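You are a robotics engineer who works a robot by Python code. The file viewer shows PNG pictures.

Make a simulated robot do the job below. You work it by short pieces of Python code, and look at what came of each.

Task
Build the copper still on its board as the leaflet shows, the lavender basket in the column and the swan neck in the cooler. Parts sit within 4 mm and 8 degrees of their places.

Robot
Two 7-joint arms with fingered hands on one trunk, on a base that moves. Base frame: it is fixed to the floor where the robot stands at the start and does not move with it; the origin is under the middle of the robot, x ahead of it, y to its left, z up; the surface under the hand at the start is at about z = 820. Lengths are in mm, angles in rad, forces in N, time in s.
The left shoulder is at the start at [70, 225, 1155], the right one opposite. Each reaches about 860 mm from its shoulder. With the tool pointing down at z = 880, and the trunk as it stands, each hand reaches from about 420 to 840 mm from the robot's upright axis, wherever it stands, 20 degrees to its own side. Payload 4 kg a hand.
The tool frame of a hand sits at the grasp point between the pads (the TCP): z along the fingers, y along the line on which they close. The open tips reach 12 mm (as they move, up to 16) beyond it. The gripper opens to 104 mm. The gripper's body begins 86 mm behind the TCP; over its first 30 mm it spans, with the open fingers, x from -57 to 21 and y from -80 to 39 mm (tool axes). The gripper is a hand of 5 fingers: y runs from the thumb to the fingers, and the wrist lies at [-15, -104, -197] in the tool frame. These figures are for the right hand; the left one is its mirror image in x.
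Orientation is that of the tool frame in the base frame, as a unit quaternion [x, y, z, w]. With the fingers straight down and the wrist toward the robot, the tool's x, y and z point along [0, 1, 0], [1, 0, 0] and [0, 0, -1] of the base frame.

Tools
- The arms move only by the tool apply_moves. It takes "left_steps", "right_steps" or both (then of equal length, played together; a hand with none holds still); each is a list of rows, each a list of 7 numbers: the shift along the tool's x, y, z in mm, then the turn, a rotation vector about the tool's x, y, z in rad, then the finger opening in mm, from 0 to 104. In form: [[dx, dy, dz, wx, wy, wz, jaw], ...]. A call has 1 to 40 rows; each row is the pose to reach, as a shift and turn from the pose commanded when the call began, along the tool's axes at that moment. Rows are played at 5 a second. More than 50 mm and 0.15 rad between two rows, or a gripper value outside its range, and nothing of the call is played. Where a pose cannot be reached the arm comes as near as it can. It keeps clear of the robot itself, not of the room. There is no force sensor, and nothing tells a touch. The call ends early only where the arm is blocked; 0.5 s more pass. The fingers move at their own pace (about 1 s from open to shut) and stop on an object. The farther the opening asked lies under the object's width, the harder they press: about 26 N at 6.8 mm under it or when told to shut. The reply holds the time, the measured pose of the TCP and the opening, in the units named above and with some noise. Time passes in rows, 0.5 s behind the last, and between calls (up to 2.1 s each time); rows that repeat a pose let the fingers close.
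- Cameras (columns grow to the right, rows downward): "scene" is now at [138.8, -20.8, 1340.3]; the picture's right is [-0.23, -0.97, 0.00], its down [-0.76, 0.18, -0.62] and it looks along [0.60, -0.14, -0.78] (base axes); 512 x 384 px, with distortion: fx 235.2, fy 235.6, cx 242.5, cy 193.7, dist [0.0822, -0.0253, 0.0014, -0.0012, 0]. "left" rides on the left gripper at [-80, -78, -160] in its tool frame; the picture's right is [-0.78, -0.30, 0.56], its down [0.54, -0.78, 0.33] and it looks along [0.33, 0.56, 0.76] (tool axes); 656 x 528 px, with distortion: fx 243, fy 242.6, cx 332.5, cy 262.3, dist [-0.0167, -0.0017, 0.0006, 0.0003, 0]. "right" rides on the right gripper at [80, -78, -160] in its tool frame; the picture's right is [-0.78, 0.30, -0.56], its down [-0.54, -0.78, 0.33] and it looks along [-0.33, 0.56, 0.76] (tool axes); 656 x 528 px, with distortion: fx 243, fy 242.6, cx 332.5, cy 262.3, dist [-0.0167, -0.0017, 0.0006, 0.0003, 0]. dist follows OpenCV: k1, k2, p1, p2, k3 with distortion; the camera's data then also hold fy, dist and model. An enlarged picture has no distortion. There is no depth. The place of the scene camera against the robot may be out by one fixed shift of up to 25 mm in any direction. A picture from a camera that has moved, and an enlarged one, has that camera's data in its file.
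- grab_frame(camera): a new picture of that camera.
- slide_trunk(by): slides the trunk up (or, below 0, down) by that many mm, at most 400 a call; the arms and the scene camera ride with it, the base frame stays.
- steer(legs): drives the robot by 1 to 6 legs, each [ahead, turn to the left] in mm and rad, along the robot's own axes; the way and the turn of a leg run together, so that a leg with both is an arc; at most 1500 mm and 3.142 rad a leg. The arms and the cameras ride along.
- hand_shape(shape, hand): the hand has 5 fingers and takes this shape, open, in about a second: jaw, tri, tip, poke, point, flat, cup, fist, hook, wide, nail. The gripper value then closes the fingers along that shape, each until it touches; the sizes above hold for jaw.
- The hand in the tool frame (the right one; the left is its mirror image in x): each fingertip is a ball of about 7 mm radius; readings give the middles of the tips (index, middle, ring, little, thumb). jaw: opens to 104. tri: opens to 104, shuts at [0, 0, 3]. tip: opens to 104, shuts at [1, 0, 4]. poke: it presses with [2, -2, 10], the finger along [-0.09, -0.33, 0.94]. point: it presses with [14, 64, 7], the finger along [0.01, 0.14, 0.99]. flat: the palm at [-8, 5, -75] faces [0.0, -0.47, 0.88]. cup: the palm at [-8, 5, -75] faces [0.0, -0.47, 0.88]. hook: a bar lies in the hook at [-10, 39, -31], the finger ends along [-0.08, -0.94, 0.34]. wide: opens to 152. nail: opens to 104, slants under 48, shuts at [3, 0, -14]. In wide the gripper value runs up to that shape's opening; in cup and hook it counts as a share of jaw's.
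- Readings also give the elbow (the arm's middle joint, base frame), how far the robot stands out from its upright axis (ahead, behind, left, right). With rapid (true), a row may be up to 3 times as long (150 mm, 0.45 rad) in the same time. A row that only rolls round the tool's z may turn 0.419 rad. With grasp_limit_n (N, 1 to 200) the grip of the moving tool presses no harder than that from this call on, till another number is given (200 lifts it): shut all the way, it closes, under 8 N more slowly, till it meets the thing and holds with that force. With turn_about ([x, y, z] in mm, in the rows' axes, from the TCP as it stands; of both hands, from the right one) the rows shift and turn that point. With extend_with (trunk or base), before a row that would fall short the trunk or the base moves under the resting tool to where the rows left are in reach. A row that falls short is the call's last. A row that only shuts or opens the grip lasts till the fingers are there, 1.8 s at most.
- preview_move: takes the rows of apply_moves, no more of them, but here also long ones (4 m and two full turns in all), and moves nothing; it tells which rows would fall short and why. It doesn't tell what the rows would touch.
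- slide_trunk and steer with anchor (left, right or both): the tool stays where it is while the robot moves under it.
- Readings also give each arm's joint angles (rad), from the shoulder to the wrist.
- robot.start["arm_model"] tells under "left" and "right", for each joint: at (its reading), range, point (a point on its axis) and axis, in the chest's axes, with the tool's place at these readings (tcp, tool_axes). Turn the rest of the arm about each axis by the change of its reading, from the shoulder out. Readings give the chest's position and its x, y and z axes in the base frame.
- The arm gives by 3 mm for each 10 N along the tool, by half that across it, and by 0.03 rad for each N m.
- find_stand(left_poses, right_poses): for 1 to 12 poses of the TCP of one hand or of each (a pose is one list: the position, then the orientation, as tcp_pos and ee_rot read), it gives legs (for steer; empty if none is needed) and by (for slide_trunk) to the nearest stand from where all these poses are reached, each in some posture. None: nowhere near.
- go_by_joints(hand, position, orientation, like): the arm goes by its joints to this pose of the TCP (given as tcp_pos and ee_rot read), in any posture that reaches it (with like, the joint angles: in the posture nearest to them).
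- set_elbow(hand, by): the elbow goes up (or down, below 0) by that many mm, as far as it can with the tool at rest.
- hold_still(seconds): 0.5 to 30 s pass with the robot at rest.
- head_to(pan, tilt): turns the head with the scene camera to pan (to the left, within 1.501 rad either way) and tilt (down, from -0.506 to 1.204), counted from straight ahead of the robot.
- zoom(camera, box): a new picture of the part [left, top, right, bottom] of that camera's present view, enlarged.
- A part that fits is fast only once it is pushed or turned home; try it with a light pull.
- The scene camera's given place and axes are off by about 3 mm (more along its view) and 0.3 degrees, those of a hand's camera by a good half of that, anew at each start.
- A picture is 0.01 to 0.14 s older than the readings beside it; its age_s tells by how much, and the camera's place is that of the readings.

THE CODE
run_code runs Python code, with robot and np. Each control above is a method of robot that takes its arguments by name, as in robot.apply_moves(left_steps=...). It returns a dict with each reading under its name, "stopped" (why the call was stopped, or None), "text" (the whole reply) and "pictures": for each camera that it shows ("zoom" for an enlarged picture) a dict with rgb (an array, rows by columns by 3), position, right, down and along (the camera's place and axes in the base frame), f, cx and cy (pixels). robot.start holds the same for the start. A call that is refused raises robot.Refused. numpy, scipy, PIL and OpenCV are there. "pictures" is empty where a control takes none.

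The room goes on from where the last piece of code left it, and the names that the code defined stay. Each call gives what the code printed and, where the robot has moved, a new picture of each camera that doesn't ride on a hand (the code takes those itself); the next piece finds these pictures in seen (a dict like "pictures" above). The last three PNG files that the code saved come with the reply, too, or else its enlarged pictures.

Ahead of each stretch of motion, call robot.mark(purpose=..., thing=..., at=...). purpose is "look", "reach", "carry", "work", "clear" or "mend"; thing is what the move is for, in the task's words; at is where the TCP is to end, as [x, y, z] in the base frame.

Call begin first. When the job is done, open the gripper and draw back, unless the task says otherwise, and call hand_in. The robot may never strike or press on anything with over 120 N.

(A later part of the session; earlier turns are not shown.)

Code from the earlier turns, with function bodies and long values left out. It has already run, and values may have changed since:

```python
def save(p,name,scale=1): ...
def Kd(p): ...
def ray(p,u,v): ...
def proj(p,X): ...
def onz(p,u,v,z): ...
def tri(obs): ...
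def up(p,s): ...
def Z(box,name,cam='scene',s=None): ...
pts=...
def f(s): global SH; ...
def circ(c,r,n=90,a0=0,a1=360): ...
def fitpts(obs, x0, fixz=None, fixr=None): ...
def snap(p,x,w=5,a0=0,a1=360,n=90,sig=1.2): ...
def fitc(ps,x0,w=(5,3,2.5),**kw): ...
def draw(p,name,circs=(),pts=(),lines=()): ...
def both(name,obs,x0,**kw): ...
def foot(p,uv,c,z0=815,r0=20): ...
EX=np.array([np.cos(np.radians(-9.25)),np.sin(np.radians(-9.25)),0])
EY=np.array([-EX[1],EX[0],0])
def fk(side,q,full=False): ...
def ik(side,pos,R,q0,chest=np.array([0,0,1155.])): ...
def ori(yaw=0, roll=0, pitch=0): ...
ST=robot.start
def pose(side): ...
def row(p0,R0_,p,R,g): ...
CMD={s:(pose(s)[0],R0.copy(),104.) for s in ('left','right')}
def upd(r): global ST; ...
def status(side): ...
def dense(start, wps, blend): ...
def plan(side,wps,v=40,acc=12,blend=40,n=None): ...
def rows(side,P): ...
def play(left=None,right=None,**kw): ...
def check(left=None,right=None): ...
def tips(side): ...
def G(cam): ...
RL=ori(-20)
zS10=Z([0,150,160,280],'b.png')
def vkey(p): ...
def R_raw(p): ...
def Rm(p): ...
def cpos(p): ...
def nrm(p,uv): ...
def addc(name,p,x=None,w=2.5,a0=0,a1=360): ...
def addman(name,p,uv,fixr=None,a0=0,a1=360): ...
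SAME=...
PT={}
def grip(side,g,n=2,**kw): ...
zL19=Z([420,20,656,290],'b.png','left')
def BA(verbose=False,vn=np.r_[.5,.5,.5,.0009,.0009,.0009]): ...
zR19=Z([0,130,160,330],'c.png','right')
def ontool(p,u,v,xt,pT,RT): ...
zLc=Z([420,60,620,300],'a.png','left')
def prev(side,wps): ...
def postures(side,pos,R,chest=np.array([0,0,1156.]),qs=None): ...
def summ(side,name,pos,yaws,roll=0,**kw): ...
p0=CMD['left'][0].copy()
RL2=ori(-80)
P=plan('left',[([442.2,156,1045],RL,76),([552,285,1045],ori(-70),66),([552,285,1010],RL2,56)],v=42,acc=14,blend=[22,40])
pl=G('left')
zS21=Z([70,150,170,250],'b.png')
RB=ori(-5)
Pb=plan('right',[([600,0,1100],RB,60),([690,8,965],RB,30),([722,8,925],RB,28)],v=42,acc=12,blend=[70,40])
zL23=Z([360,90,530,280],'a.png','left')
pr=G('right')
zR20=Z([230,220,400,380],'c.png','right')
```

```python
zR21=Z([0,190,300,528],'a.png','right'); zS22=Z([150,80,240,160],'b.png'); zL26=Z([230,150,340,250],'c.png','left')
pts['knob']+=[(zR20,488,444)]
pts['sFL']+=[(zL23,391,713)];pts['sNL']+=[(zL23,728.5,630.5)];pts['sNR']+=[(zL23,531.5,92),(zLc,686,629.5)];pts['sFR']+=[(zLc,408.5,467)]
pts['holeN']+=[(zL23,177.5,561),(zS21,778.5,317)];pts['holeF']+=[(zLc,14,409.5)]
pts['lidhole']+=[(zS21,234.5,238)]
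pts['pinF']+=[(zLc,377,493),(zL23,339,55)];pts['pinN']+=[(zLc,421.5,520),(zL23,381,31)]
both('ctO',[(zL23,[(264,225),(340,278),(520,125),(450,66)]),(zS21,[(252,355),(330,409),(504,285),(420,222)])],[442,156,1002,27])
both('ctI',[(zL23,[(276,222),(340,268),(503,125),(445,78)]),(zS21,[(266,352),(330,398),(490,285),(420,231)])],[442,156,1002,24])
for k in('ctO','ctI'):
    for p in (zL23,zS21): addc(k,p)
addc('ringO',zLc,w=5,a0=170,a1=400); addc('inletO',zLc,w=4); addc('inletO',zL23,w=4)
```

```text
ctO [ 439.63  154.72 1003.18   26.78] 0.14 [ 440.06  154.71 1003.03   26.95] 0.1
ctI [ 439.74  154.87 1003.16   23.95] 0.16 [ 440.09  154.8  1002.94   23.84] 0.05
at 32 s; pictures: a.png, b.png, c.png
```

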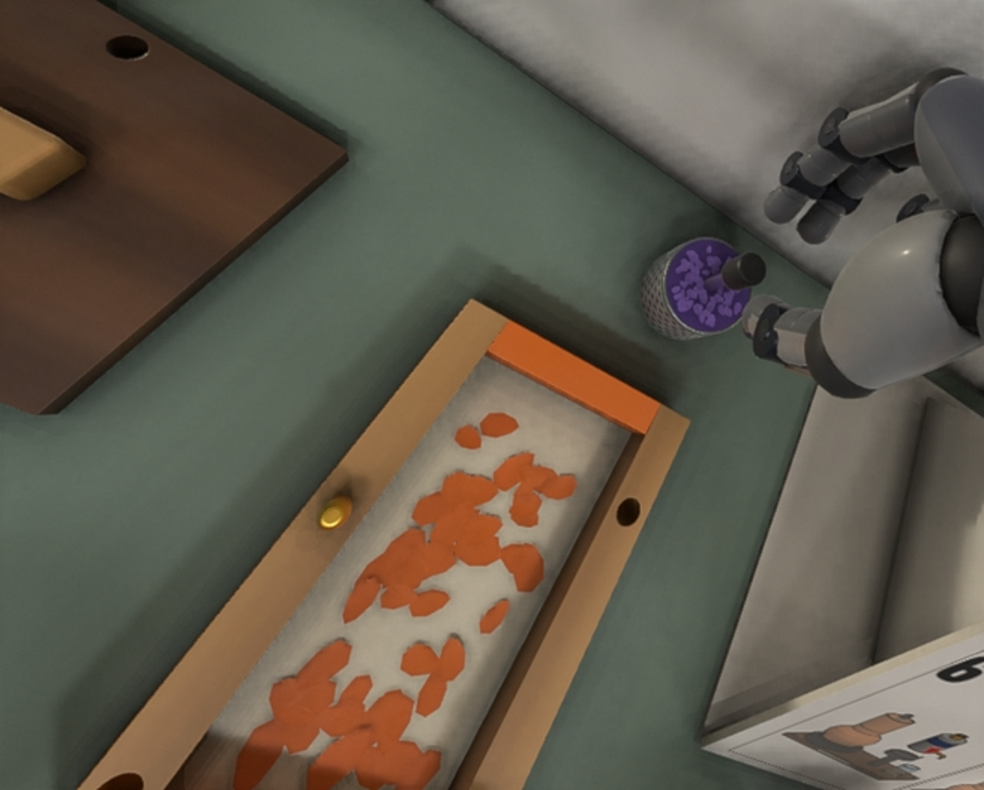

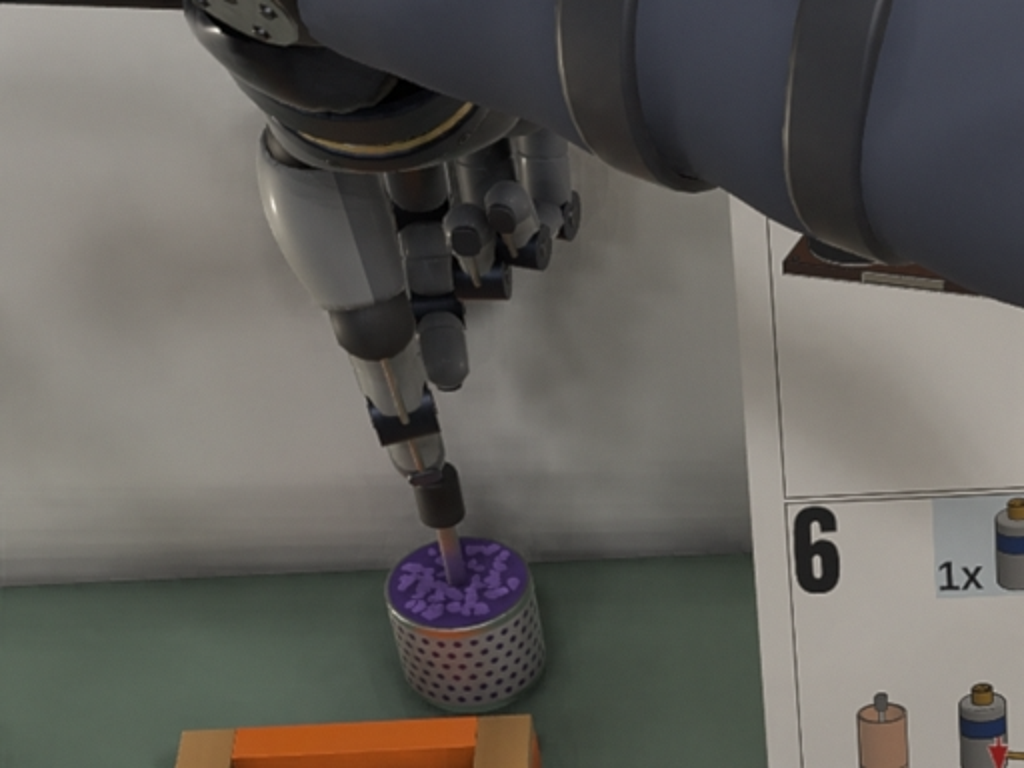

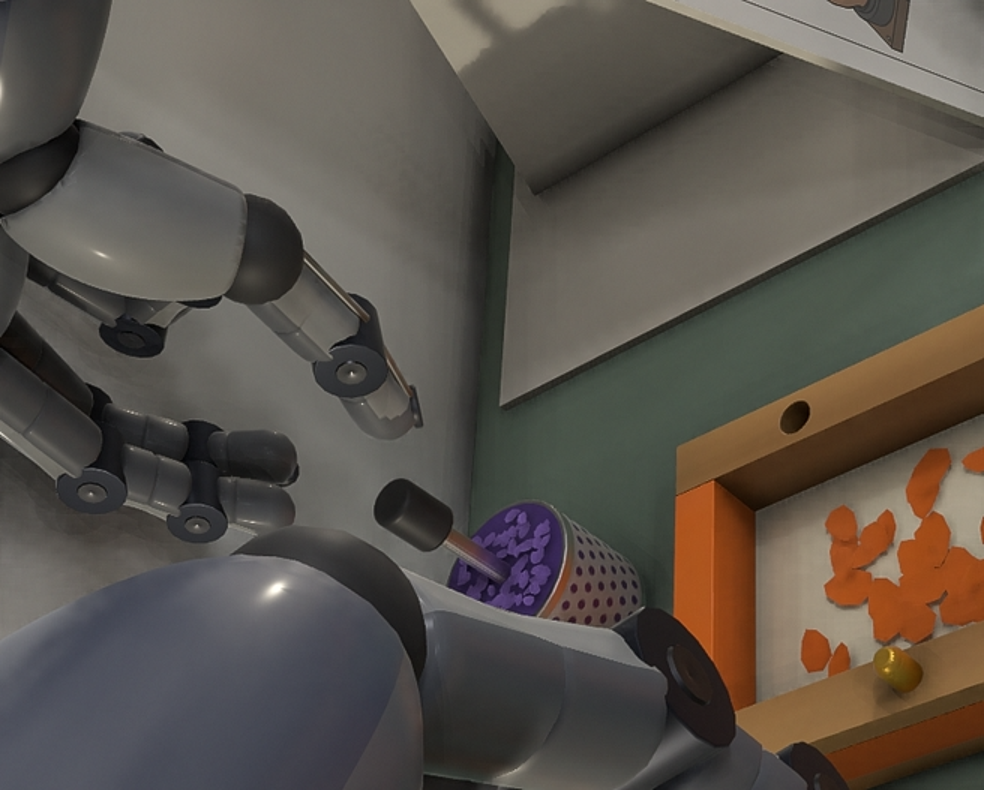

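```python
pts['holeF']+=[(zR21,628,511.5),(zL26,795,416)];pts['cFL']+=[(zR21,471,299),(zS22,182,731)];pts['cFR']+=[(zR21,690,422),(zS22,531,714),(zL26,677,448)]
pts['knob']+=[(zL26,393,503)]
pts['lid2']=[(zR21,127,47),(zS21,455.5,60),(zL19,42,522),(zR19,399,90),(zS10,684,45)]
pts['DIP']=[(zR20,571,214),(zL26,197,525)];pts['PIP']=[(zR20,666,120),(zL26,92,492)];pts['TIP']=[(zR20,513,581),(zL26,351,372)]
SAME.append(('ctO','ctI'))
BA()
pT,RT=pose('right')
for k in('DIP','PIP','TIP','knob'): print(k,PT[k],RT.T@(PT[k]-pT))
draw(zR20,'a.png',[np.r_[PT['knob'],6.8]],pts=tips('right'));draw(zL26,'b.png',[np.r_[PT['knob'],6.8]],pts=tips('right'));draw(zS22,'c.png',[np.r_[PT['knob'],6.8]],pts=tips('right'))
```

```text
cost 136.52759706835272 table 821.3069501071684
scene [ -6.44   4.69 -15.92] [ 0.18 -0.1  -0.01] sd [0.97 0.95 1.28]
left [ 0.05  1.26 -2.63] [-0.03 -0.33  0.04] sd [0.7  0.62 0.89]
right [-2.79 -0.58 -1.83] [0.13 0.17 0.15] sd [0.82 0.7  0.99]
potO [457.   346.67 908.55  26.98]; potI [457.03 346.71 908.59  23.93]; colO [562.71 336.39 894.91  26.91]; colI [562.69 336.41 894.97  23.86]; seatI [441.67 157.54 862.07  37.71]; seatO [441.85 157.73 861.93  41.98]; cupI [423.1   38.15 911.88  26.78]; ringO [414.03 -15.27 839.93  23.06]; ringI [413.91 -15.25 839.91  20.19]; inletO [ 505.47 -114.34  916.44   11.47]; inletI [ 505.3  -114.12  916.72    8.72]; glassO [ 450.38 -419.87  872.15   17.89]; pot2O [470.63 289.81 908.54  27.04]; pot2I [470.56 289.85 908.63  24.01]; ctO [ 439.53  156.15 1002.54   27.06]; ctI [ 439.49  156.2  1002.54   23.96]; 
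DIP [752.89  24.3  936.69] [18.08 28.59 -9.15]
PIP [760.07  25.11 961.05] [ 19.54  35.66 -33.5 ]
TIP [692.24  20.73 943.7 ] [  9.48 -31.56 -16.17]
knob [726.05   8.76 897.74] [ 0.24  3.14 29.76]
at 32 s; pictures: a.png, b.png, c.png
```

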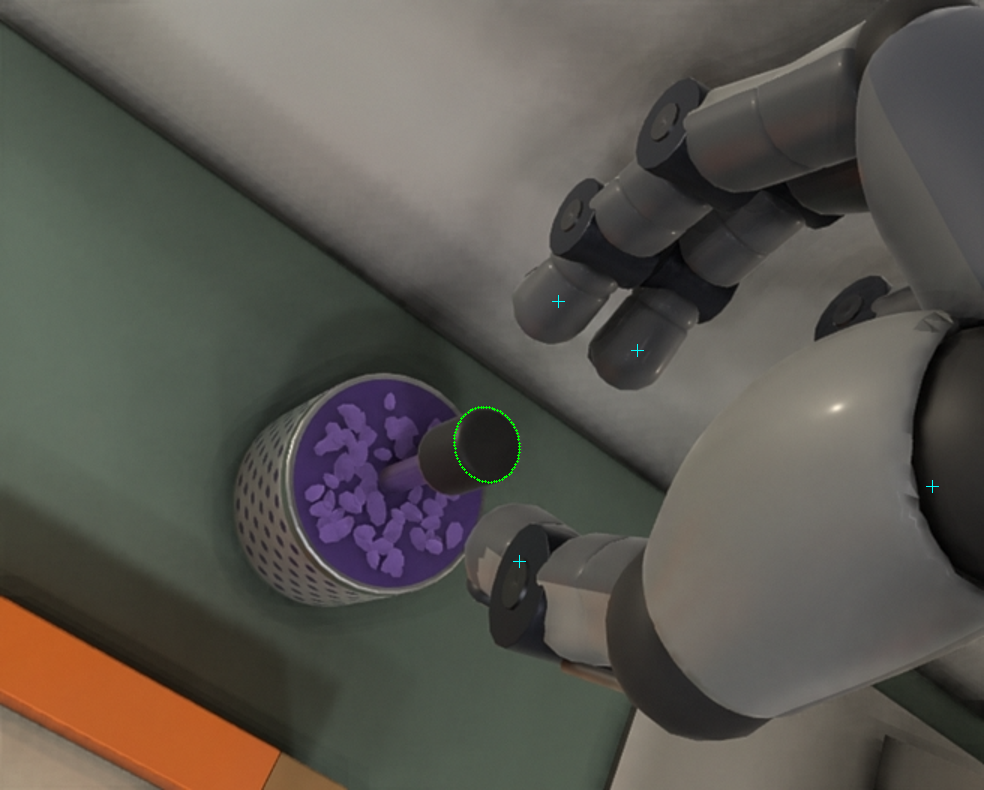

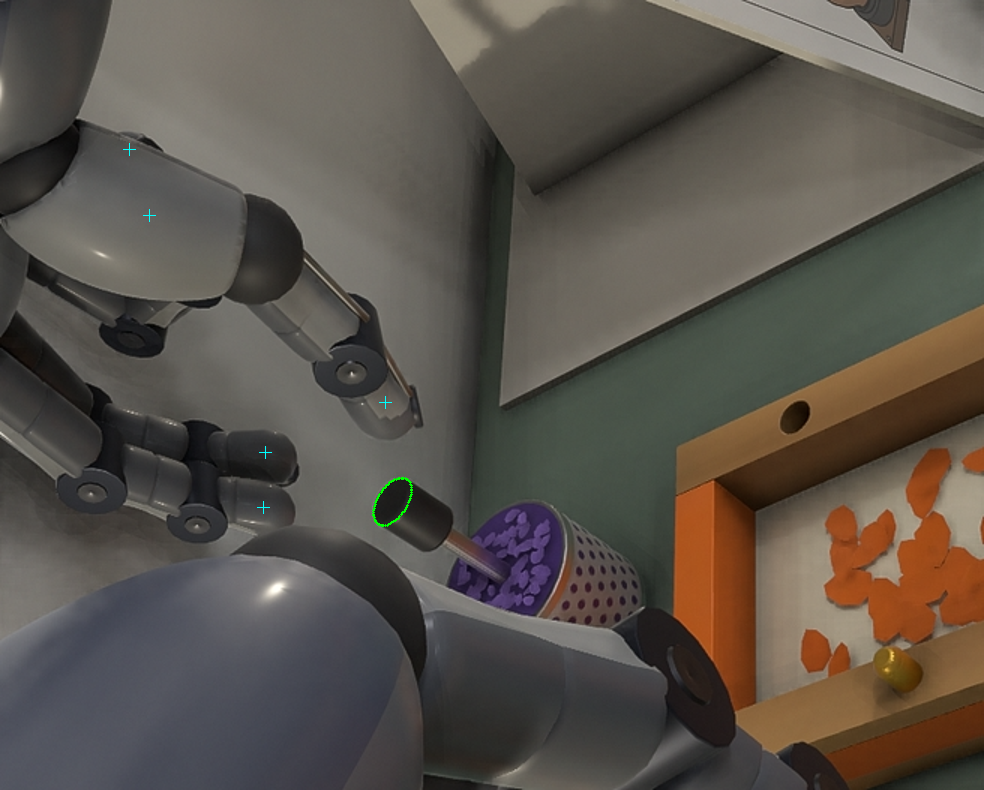

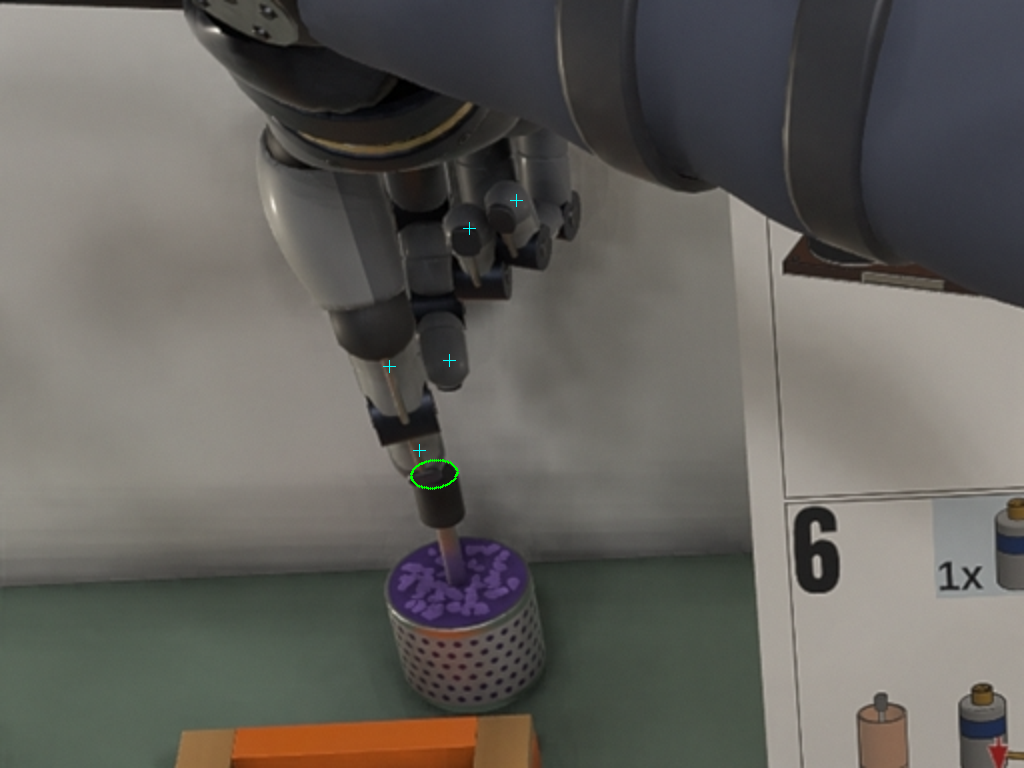

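```python
P=plan('right',[([724.2,8.4,920],RB,28),([724.2,8.4,893],RB,28)],v=14,acc=8,blend=5)
play(right=P); pT,RT=pose('right'); print(RT.T@(PT['knob']-pT),ST['right_fingertips'])
zR22=Z([260,230,390,360],'a.png','right'); zL27=Z([230,150,340,250],'b.png','left')
draw(zR22,'a.png',[np.r_[PT['knob'],6.8]],pts=tips('right'))
```

```text
right t 33.2 tcp [726.1  10.6 893.3] err [1.9 2.2 0.3] rot err deg [ 0.32 -0.01  0.22] gap 28.2 elbow [395.4, -208.7, 1097.3] chest [-0.1, -0.3, 1155.9]
["right joints allow a turn about the tool's z of: [0.524, -0.524]"]
[-1.81  0.1  -4.45] [[8.6, 21.2, 4.1], [-8.9, 21.5, 3.9], [-24.0, -7.0, -54.9], [-37.8, -7.8, -62.3], [-0.2, -22.3, 2.9]]
at 33 s; pictures: scene, b.png, a.png
```

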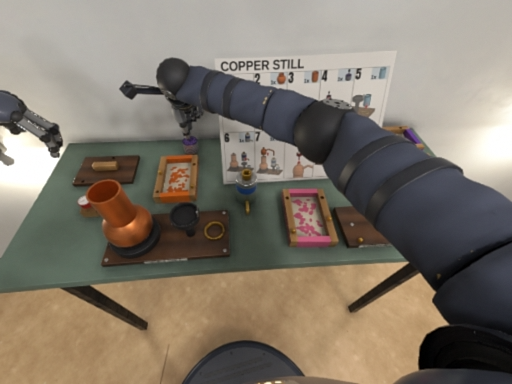

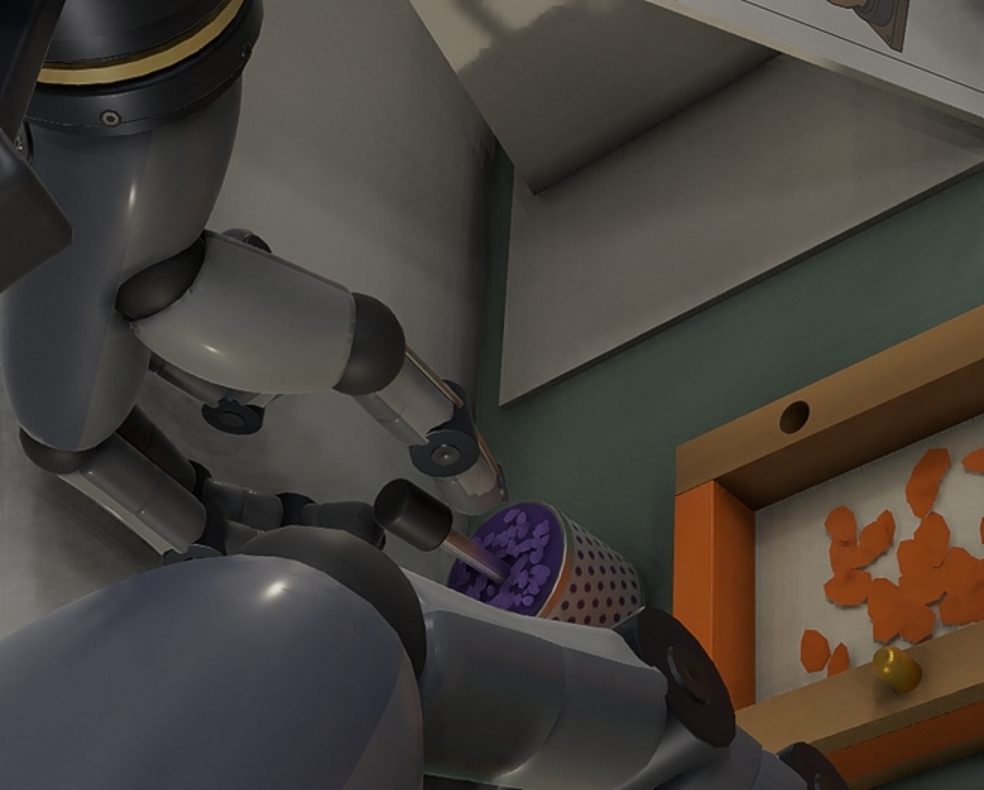

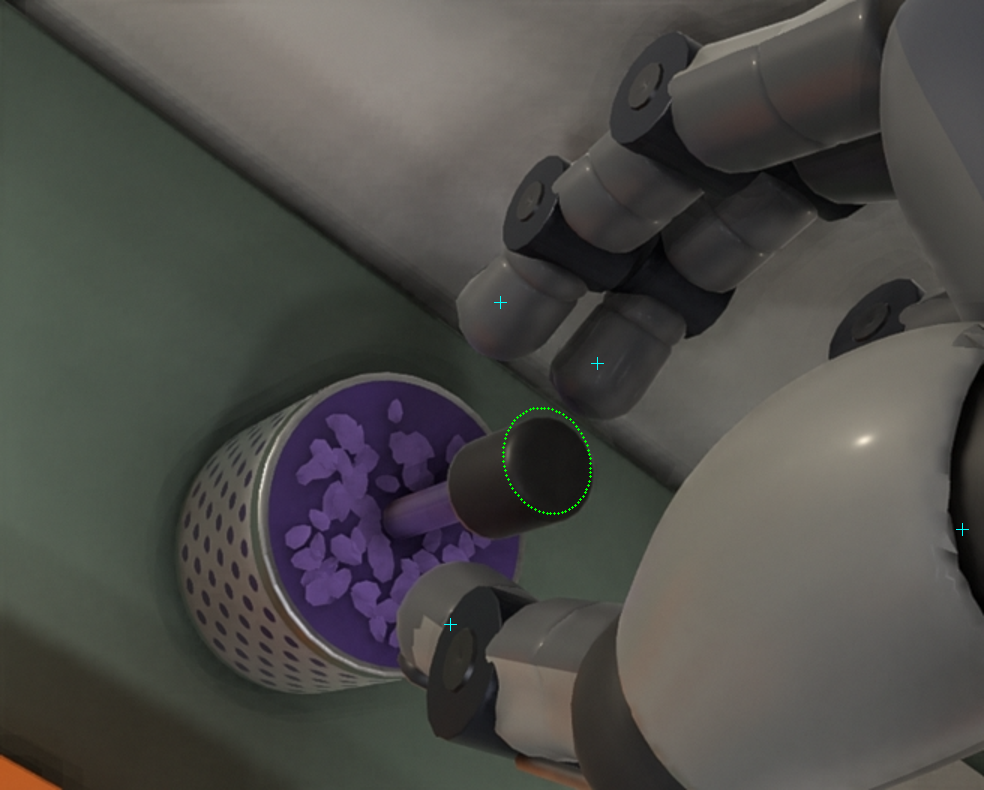

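```python
pg=CMD['right'][0]+[-1.9,-1.6,0.3]
play(right=[(pg,RB,24),(pg,RB,20),(pg,RB,0)],grasp_limit_n=12); pT,RT=pose('right'); print(RT.T@(PT['knob']-pT),ST['right_fingertips'])
zR23=Z([260,230,390,360],'a.png','right'); zL28=Z([230,150,340,250],'b.png','left'); zS23=Z([150,100,230,160],'c.png')
draw(zR23,'a.png',[np.r_[PT['knob'],6.8]],pts=tips('right'))
```

```text
right t 35.9 tcp [723.3   8.4 892.5] err [ 1.   1.6 -0.8] rot err deg [ 0.32 -0.01  0.22] gap 4.5 elbow [394.7, -216.5, 1094.6] chest [0.0, -0.2, 1155.9]
["right joints allow a turn about the tool's z of: [0.524, -0.524]"]
[ 0.62  2.71 -5.24] [[10.5, 8.4, 3.4], [-8.4, 0.8, 2.2], [-25.5, -6.9, -60.7], [-36.0, -8.2, -66.8], [0.2, -12.3, 1.7]]
at 36 s; pictures: scene, b.png, c.png, a.png
```

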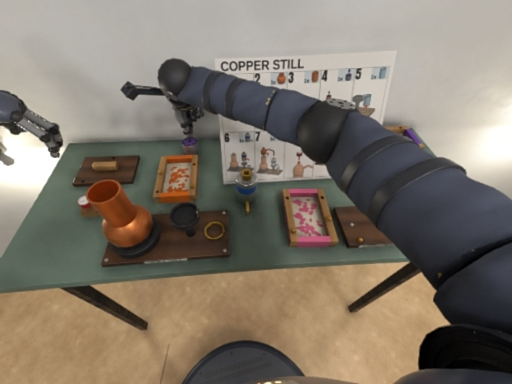

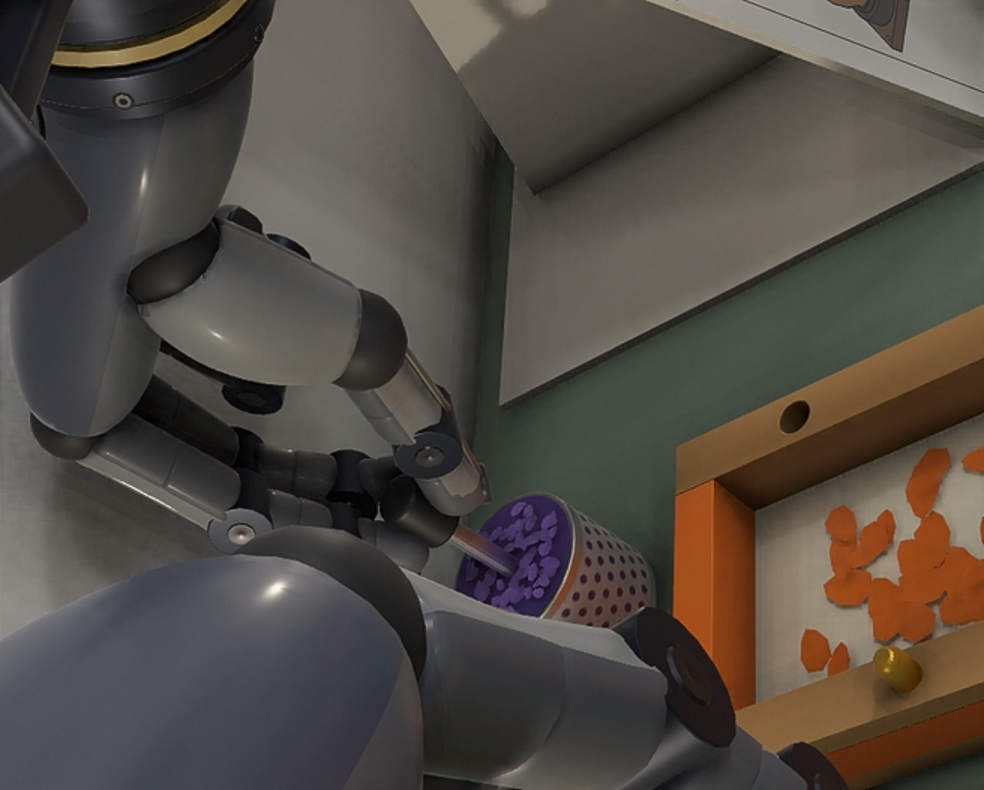

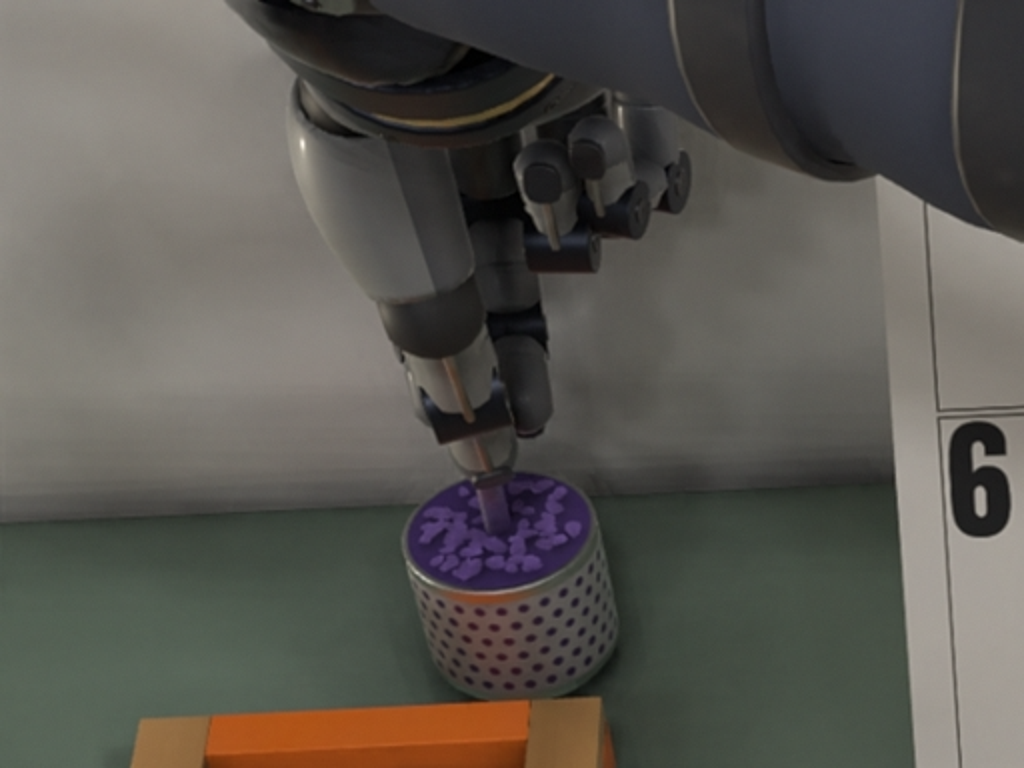

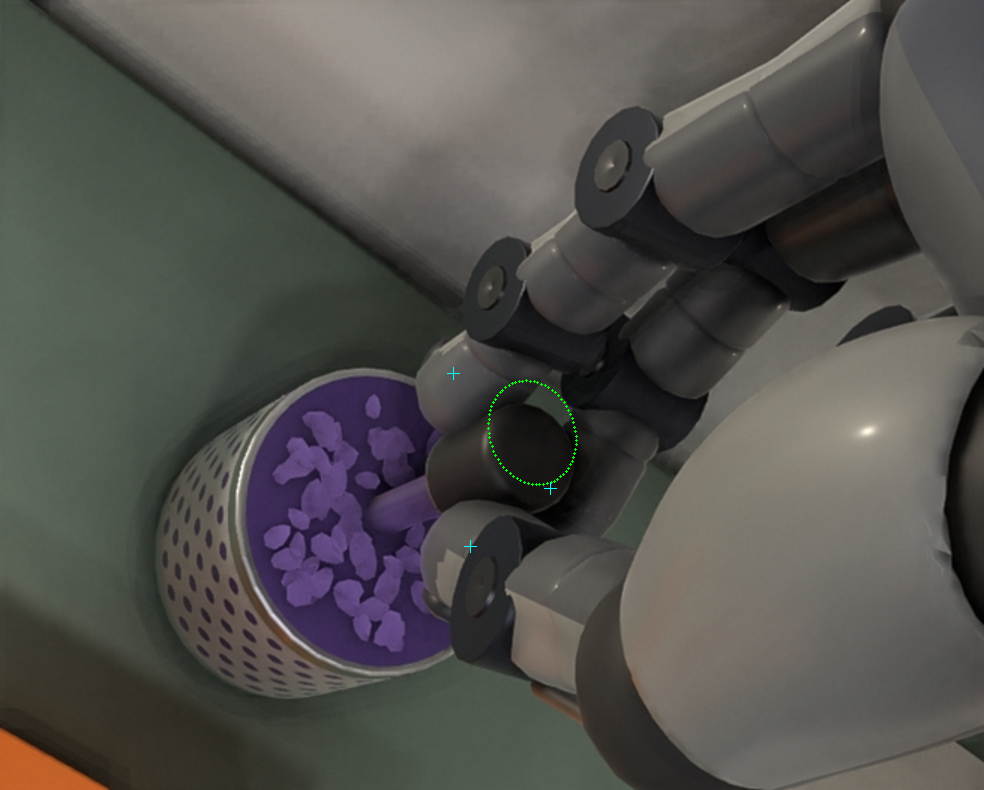

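```python
robot.mark(purpose='carry',thing='lavender basket',at=[440,156,1017])
P=plan('right',[(pg+[0,0,30],RB,0),(pg+[-22,8,70],RB,0)],v=22,acc=6,blend=15)
play(right=P); pT,RT=pose('right'); print(ST['right_fingertips'])
zR24=Z([260,230,390,360],'a.png','right'); zL29=Z([210,130,340,250],'b.png','left'); zS24=Z([140,80,220,150],'c.png')
```

```text
right t 38.0 tcp [700.5  14.3 964.1] err [ 0.2 -0.5  0.8] rot err deg [ 0.16 -0.01  0.06] gap 3.3 elbow [399.9, -230.7, 1129.0] chest [0.0, -0.2, 1155.9]
["right joints allow a turn about the tool's z of: [0.698, -0.698]"]
[[9.0, 6.9, 5.0], [-9.0, 2.4, 2.2], [-24.8, -3.9, -65.6], [-36.8, -5.9, -69.7], [-1.4, -13.6, 3.5]]
at 38 s; pictures: scene, a.png, b.png, c.png
```

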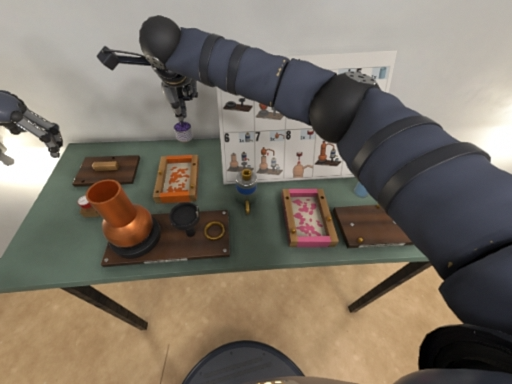

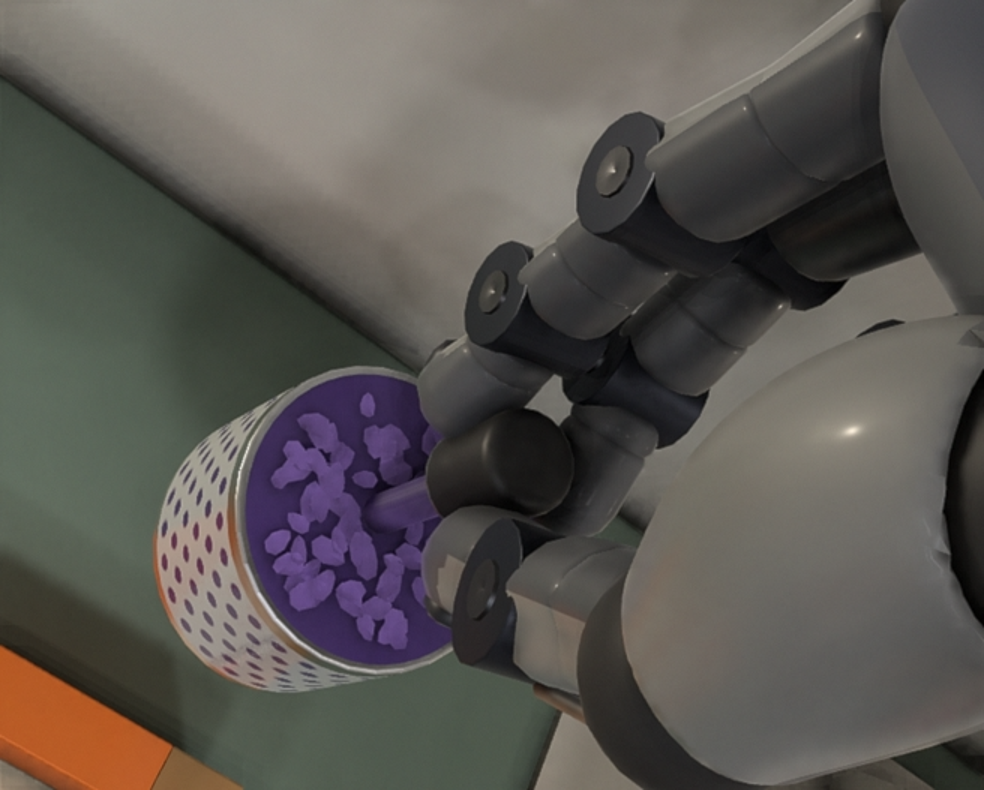

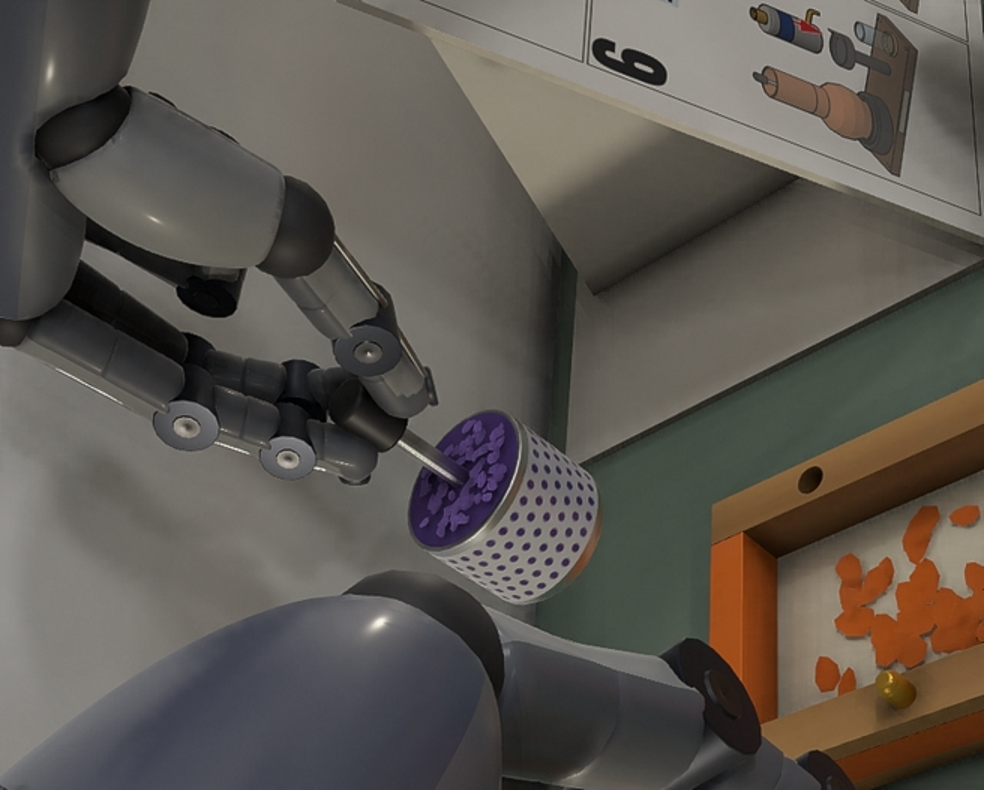

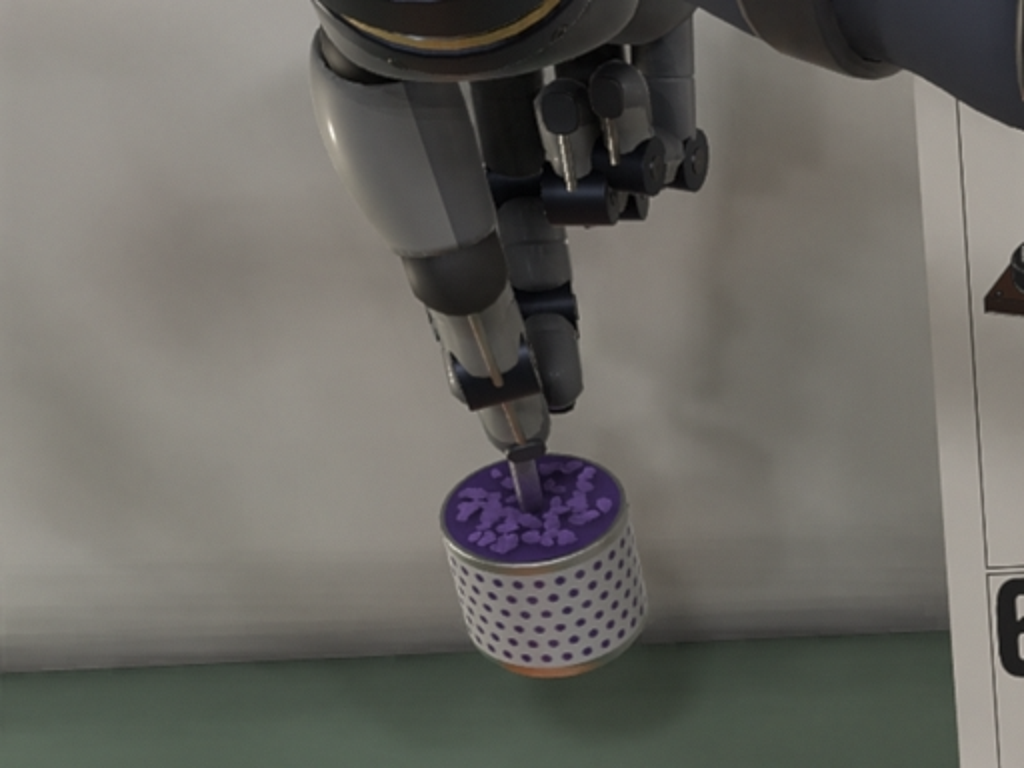

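```python
RB2=ori(10)
P=plan('right',[([600,70,1090],ori(2),0),([460,145,1098],RB2,0),([441.5,153.5,1082],RB2,0)],v=36,acc=8,blend=[80,14])
print(len(P)); check(right=P); play(right=P); pT,RT=pose('right'); print(ST['right_fingertips'])
zR25=Z([240,230,390,380],'a.png','right'); zL30=Z([340,20,490,190],'b.png','left'); zS25=Z([30,110,150,220],'c.png')
```

```text
15
every row is in reach
right fingertips at the last pose, as now bent (base frame): [[448.0, 164.0, 1078.0], [446.0, 145.0, 1080.0], [443.0, 129.0, 1149.0], [443.0, 117.0, 1153.0], [429.0, 151.0, 1080.0]]
right t 41.4 tcp [ 441.5  153.5 1082.9] err [0.  0.  0.9] rot err deg [ 0.01 -0.16 -0.02] gap 3.3 elbow [381.8, -184.5, 1267.6] chest [-0.2, 0.4, 1156.6]
["right joints allow a turn about the tool's z of: [0.873, -1.047]"]
[[7.6, 7.6, 5.0], [-9.0, 2.4, 2.2], [-24.8, -3.9, -65.6], [-36.8, -5.9, -69.7], [-1.1, -12.8, 2.7]]
at 41 s; pictures: scene, a.png, b.png, c.png
```

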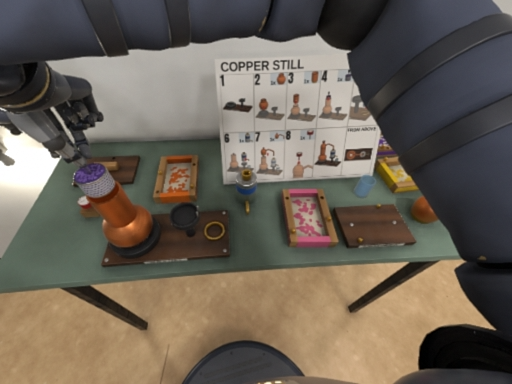

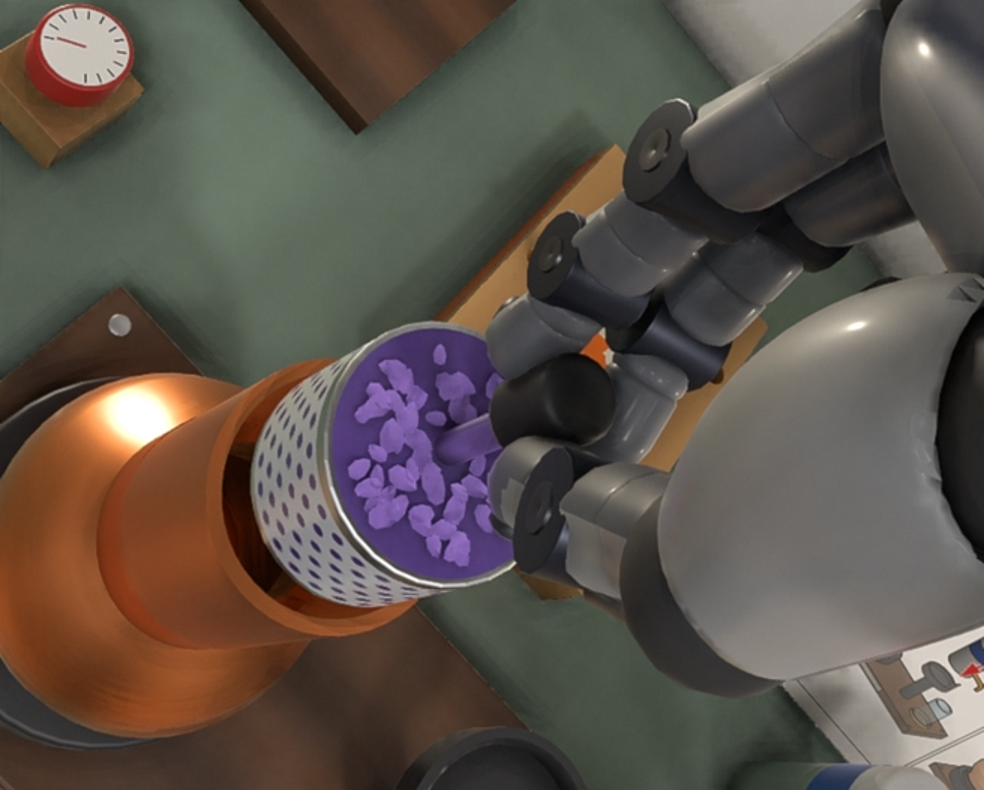

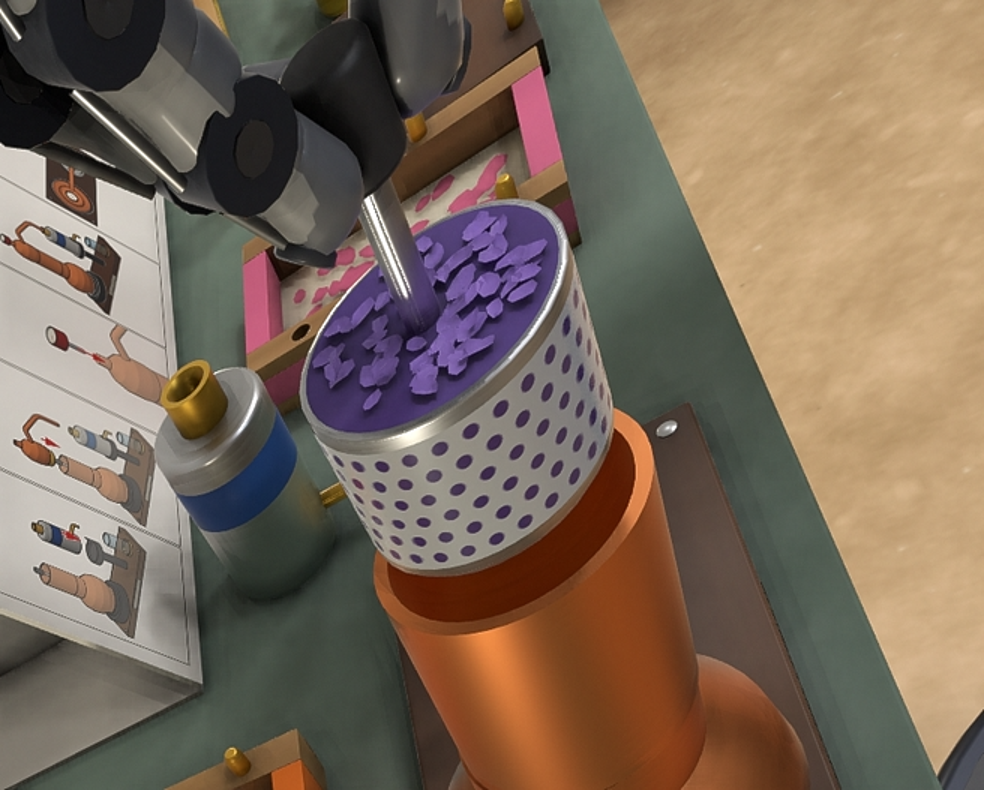

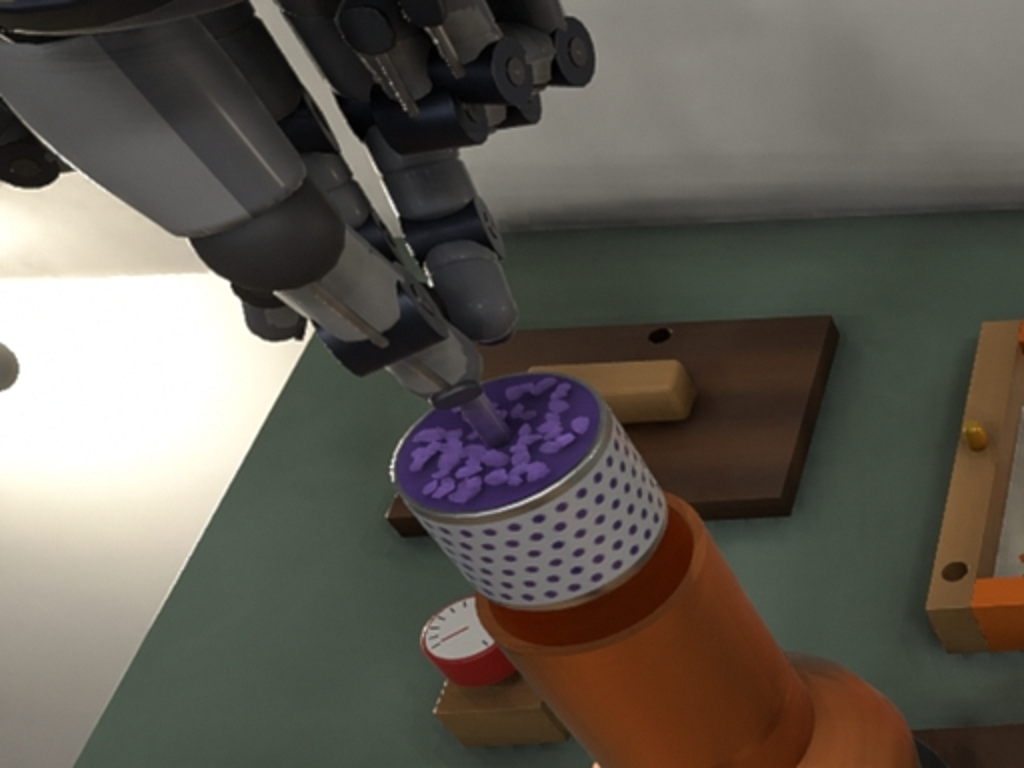

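```python
bt,e=fitpts([(zR25,[(332,440),(360,368),(430,329),(360,535),(440,580)]),(zL30,[(306,385),(365,432),(450,403),(530,325),(561,255),(520,207),(340,305)]),(zS25,[(396,468),(450,514),(540,492),(600,425),(550,375),(420,425)])],[440,156,1045,22]); print('purple',bt,e)
bt,e=fitc([zL30,zS25,(zR25,60,260)],bt,w=(3,2.5)); print(bt,e)
bb,e=fitpts([(zR25,[(251,480),(262,535),(305,587),(360,607),(260,438)]),(zL30,[(385,562),(430,576),(490,564),(560,520),(605,460)]),(zS25,[(490,601),(535,611),(590,600),(640,568),(667,525)])],[440,156,1011,22]); print('bottom',bb,e)
ct,e=fitpts([(zR25,[(222,490),(235,548),(280,600),(340,619),(235,440)]),(zL30,[(385,575),(410,610),(460,622),(540,595),(610,535),(636,470)]),(zS25,[(490,612),(505,637),(550,647),(610,634),(670,595),(692,545)])],[440,156,1002,24]); print('col',ct,e)
ct,e=fitc([(zR25,100,220),(zL30,10,160),(zS25,130,300)],ct,w=(3,2.5)); print(ct,e)
bb2,e=fitc([(zR25,100,220),(zL30,10,160),(zS25,130,300)],bb,w=(3,2.5)); print(bb2,e)
for p,n in ((zR25,'a.png'),(zL30,'b.png'),(zS25,'c.png')): draw(p,n,[bt,bb,ct])
```

```text
purple [ 439.9   156.5  1047.66   21.47] 0.28969216567053735
[ 439.82  156.66 1048.07   21.55] 0.12768879040327974
bottom [ 439.77  156.41 1014.27   22.72] 0.15403955027969474
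col [ 439.35  156.35 1003.04   24.07] 0.2381635968473077
[ 439.31  156.4  1002.66   23.93] 0.07717959930539209
[ 439.73  156.58 1013.85   22.36] 0.10519918210213319
at 41 s; pictures: a.png, b.png, c.png
```

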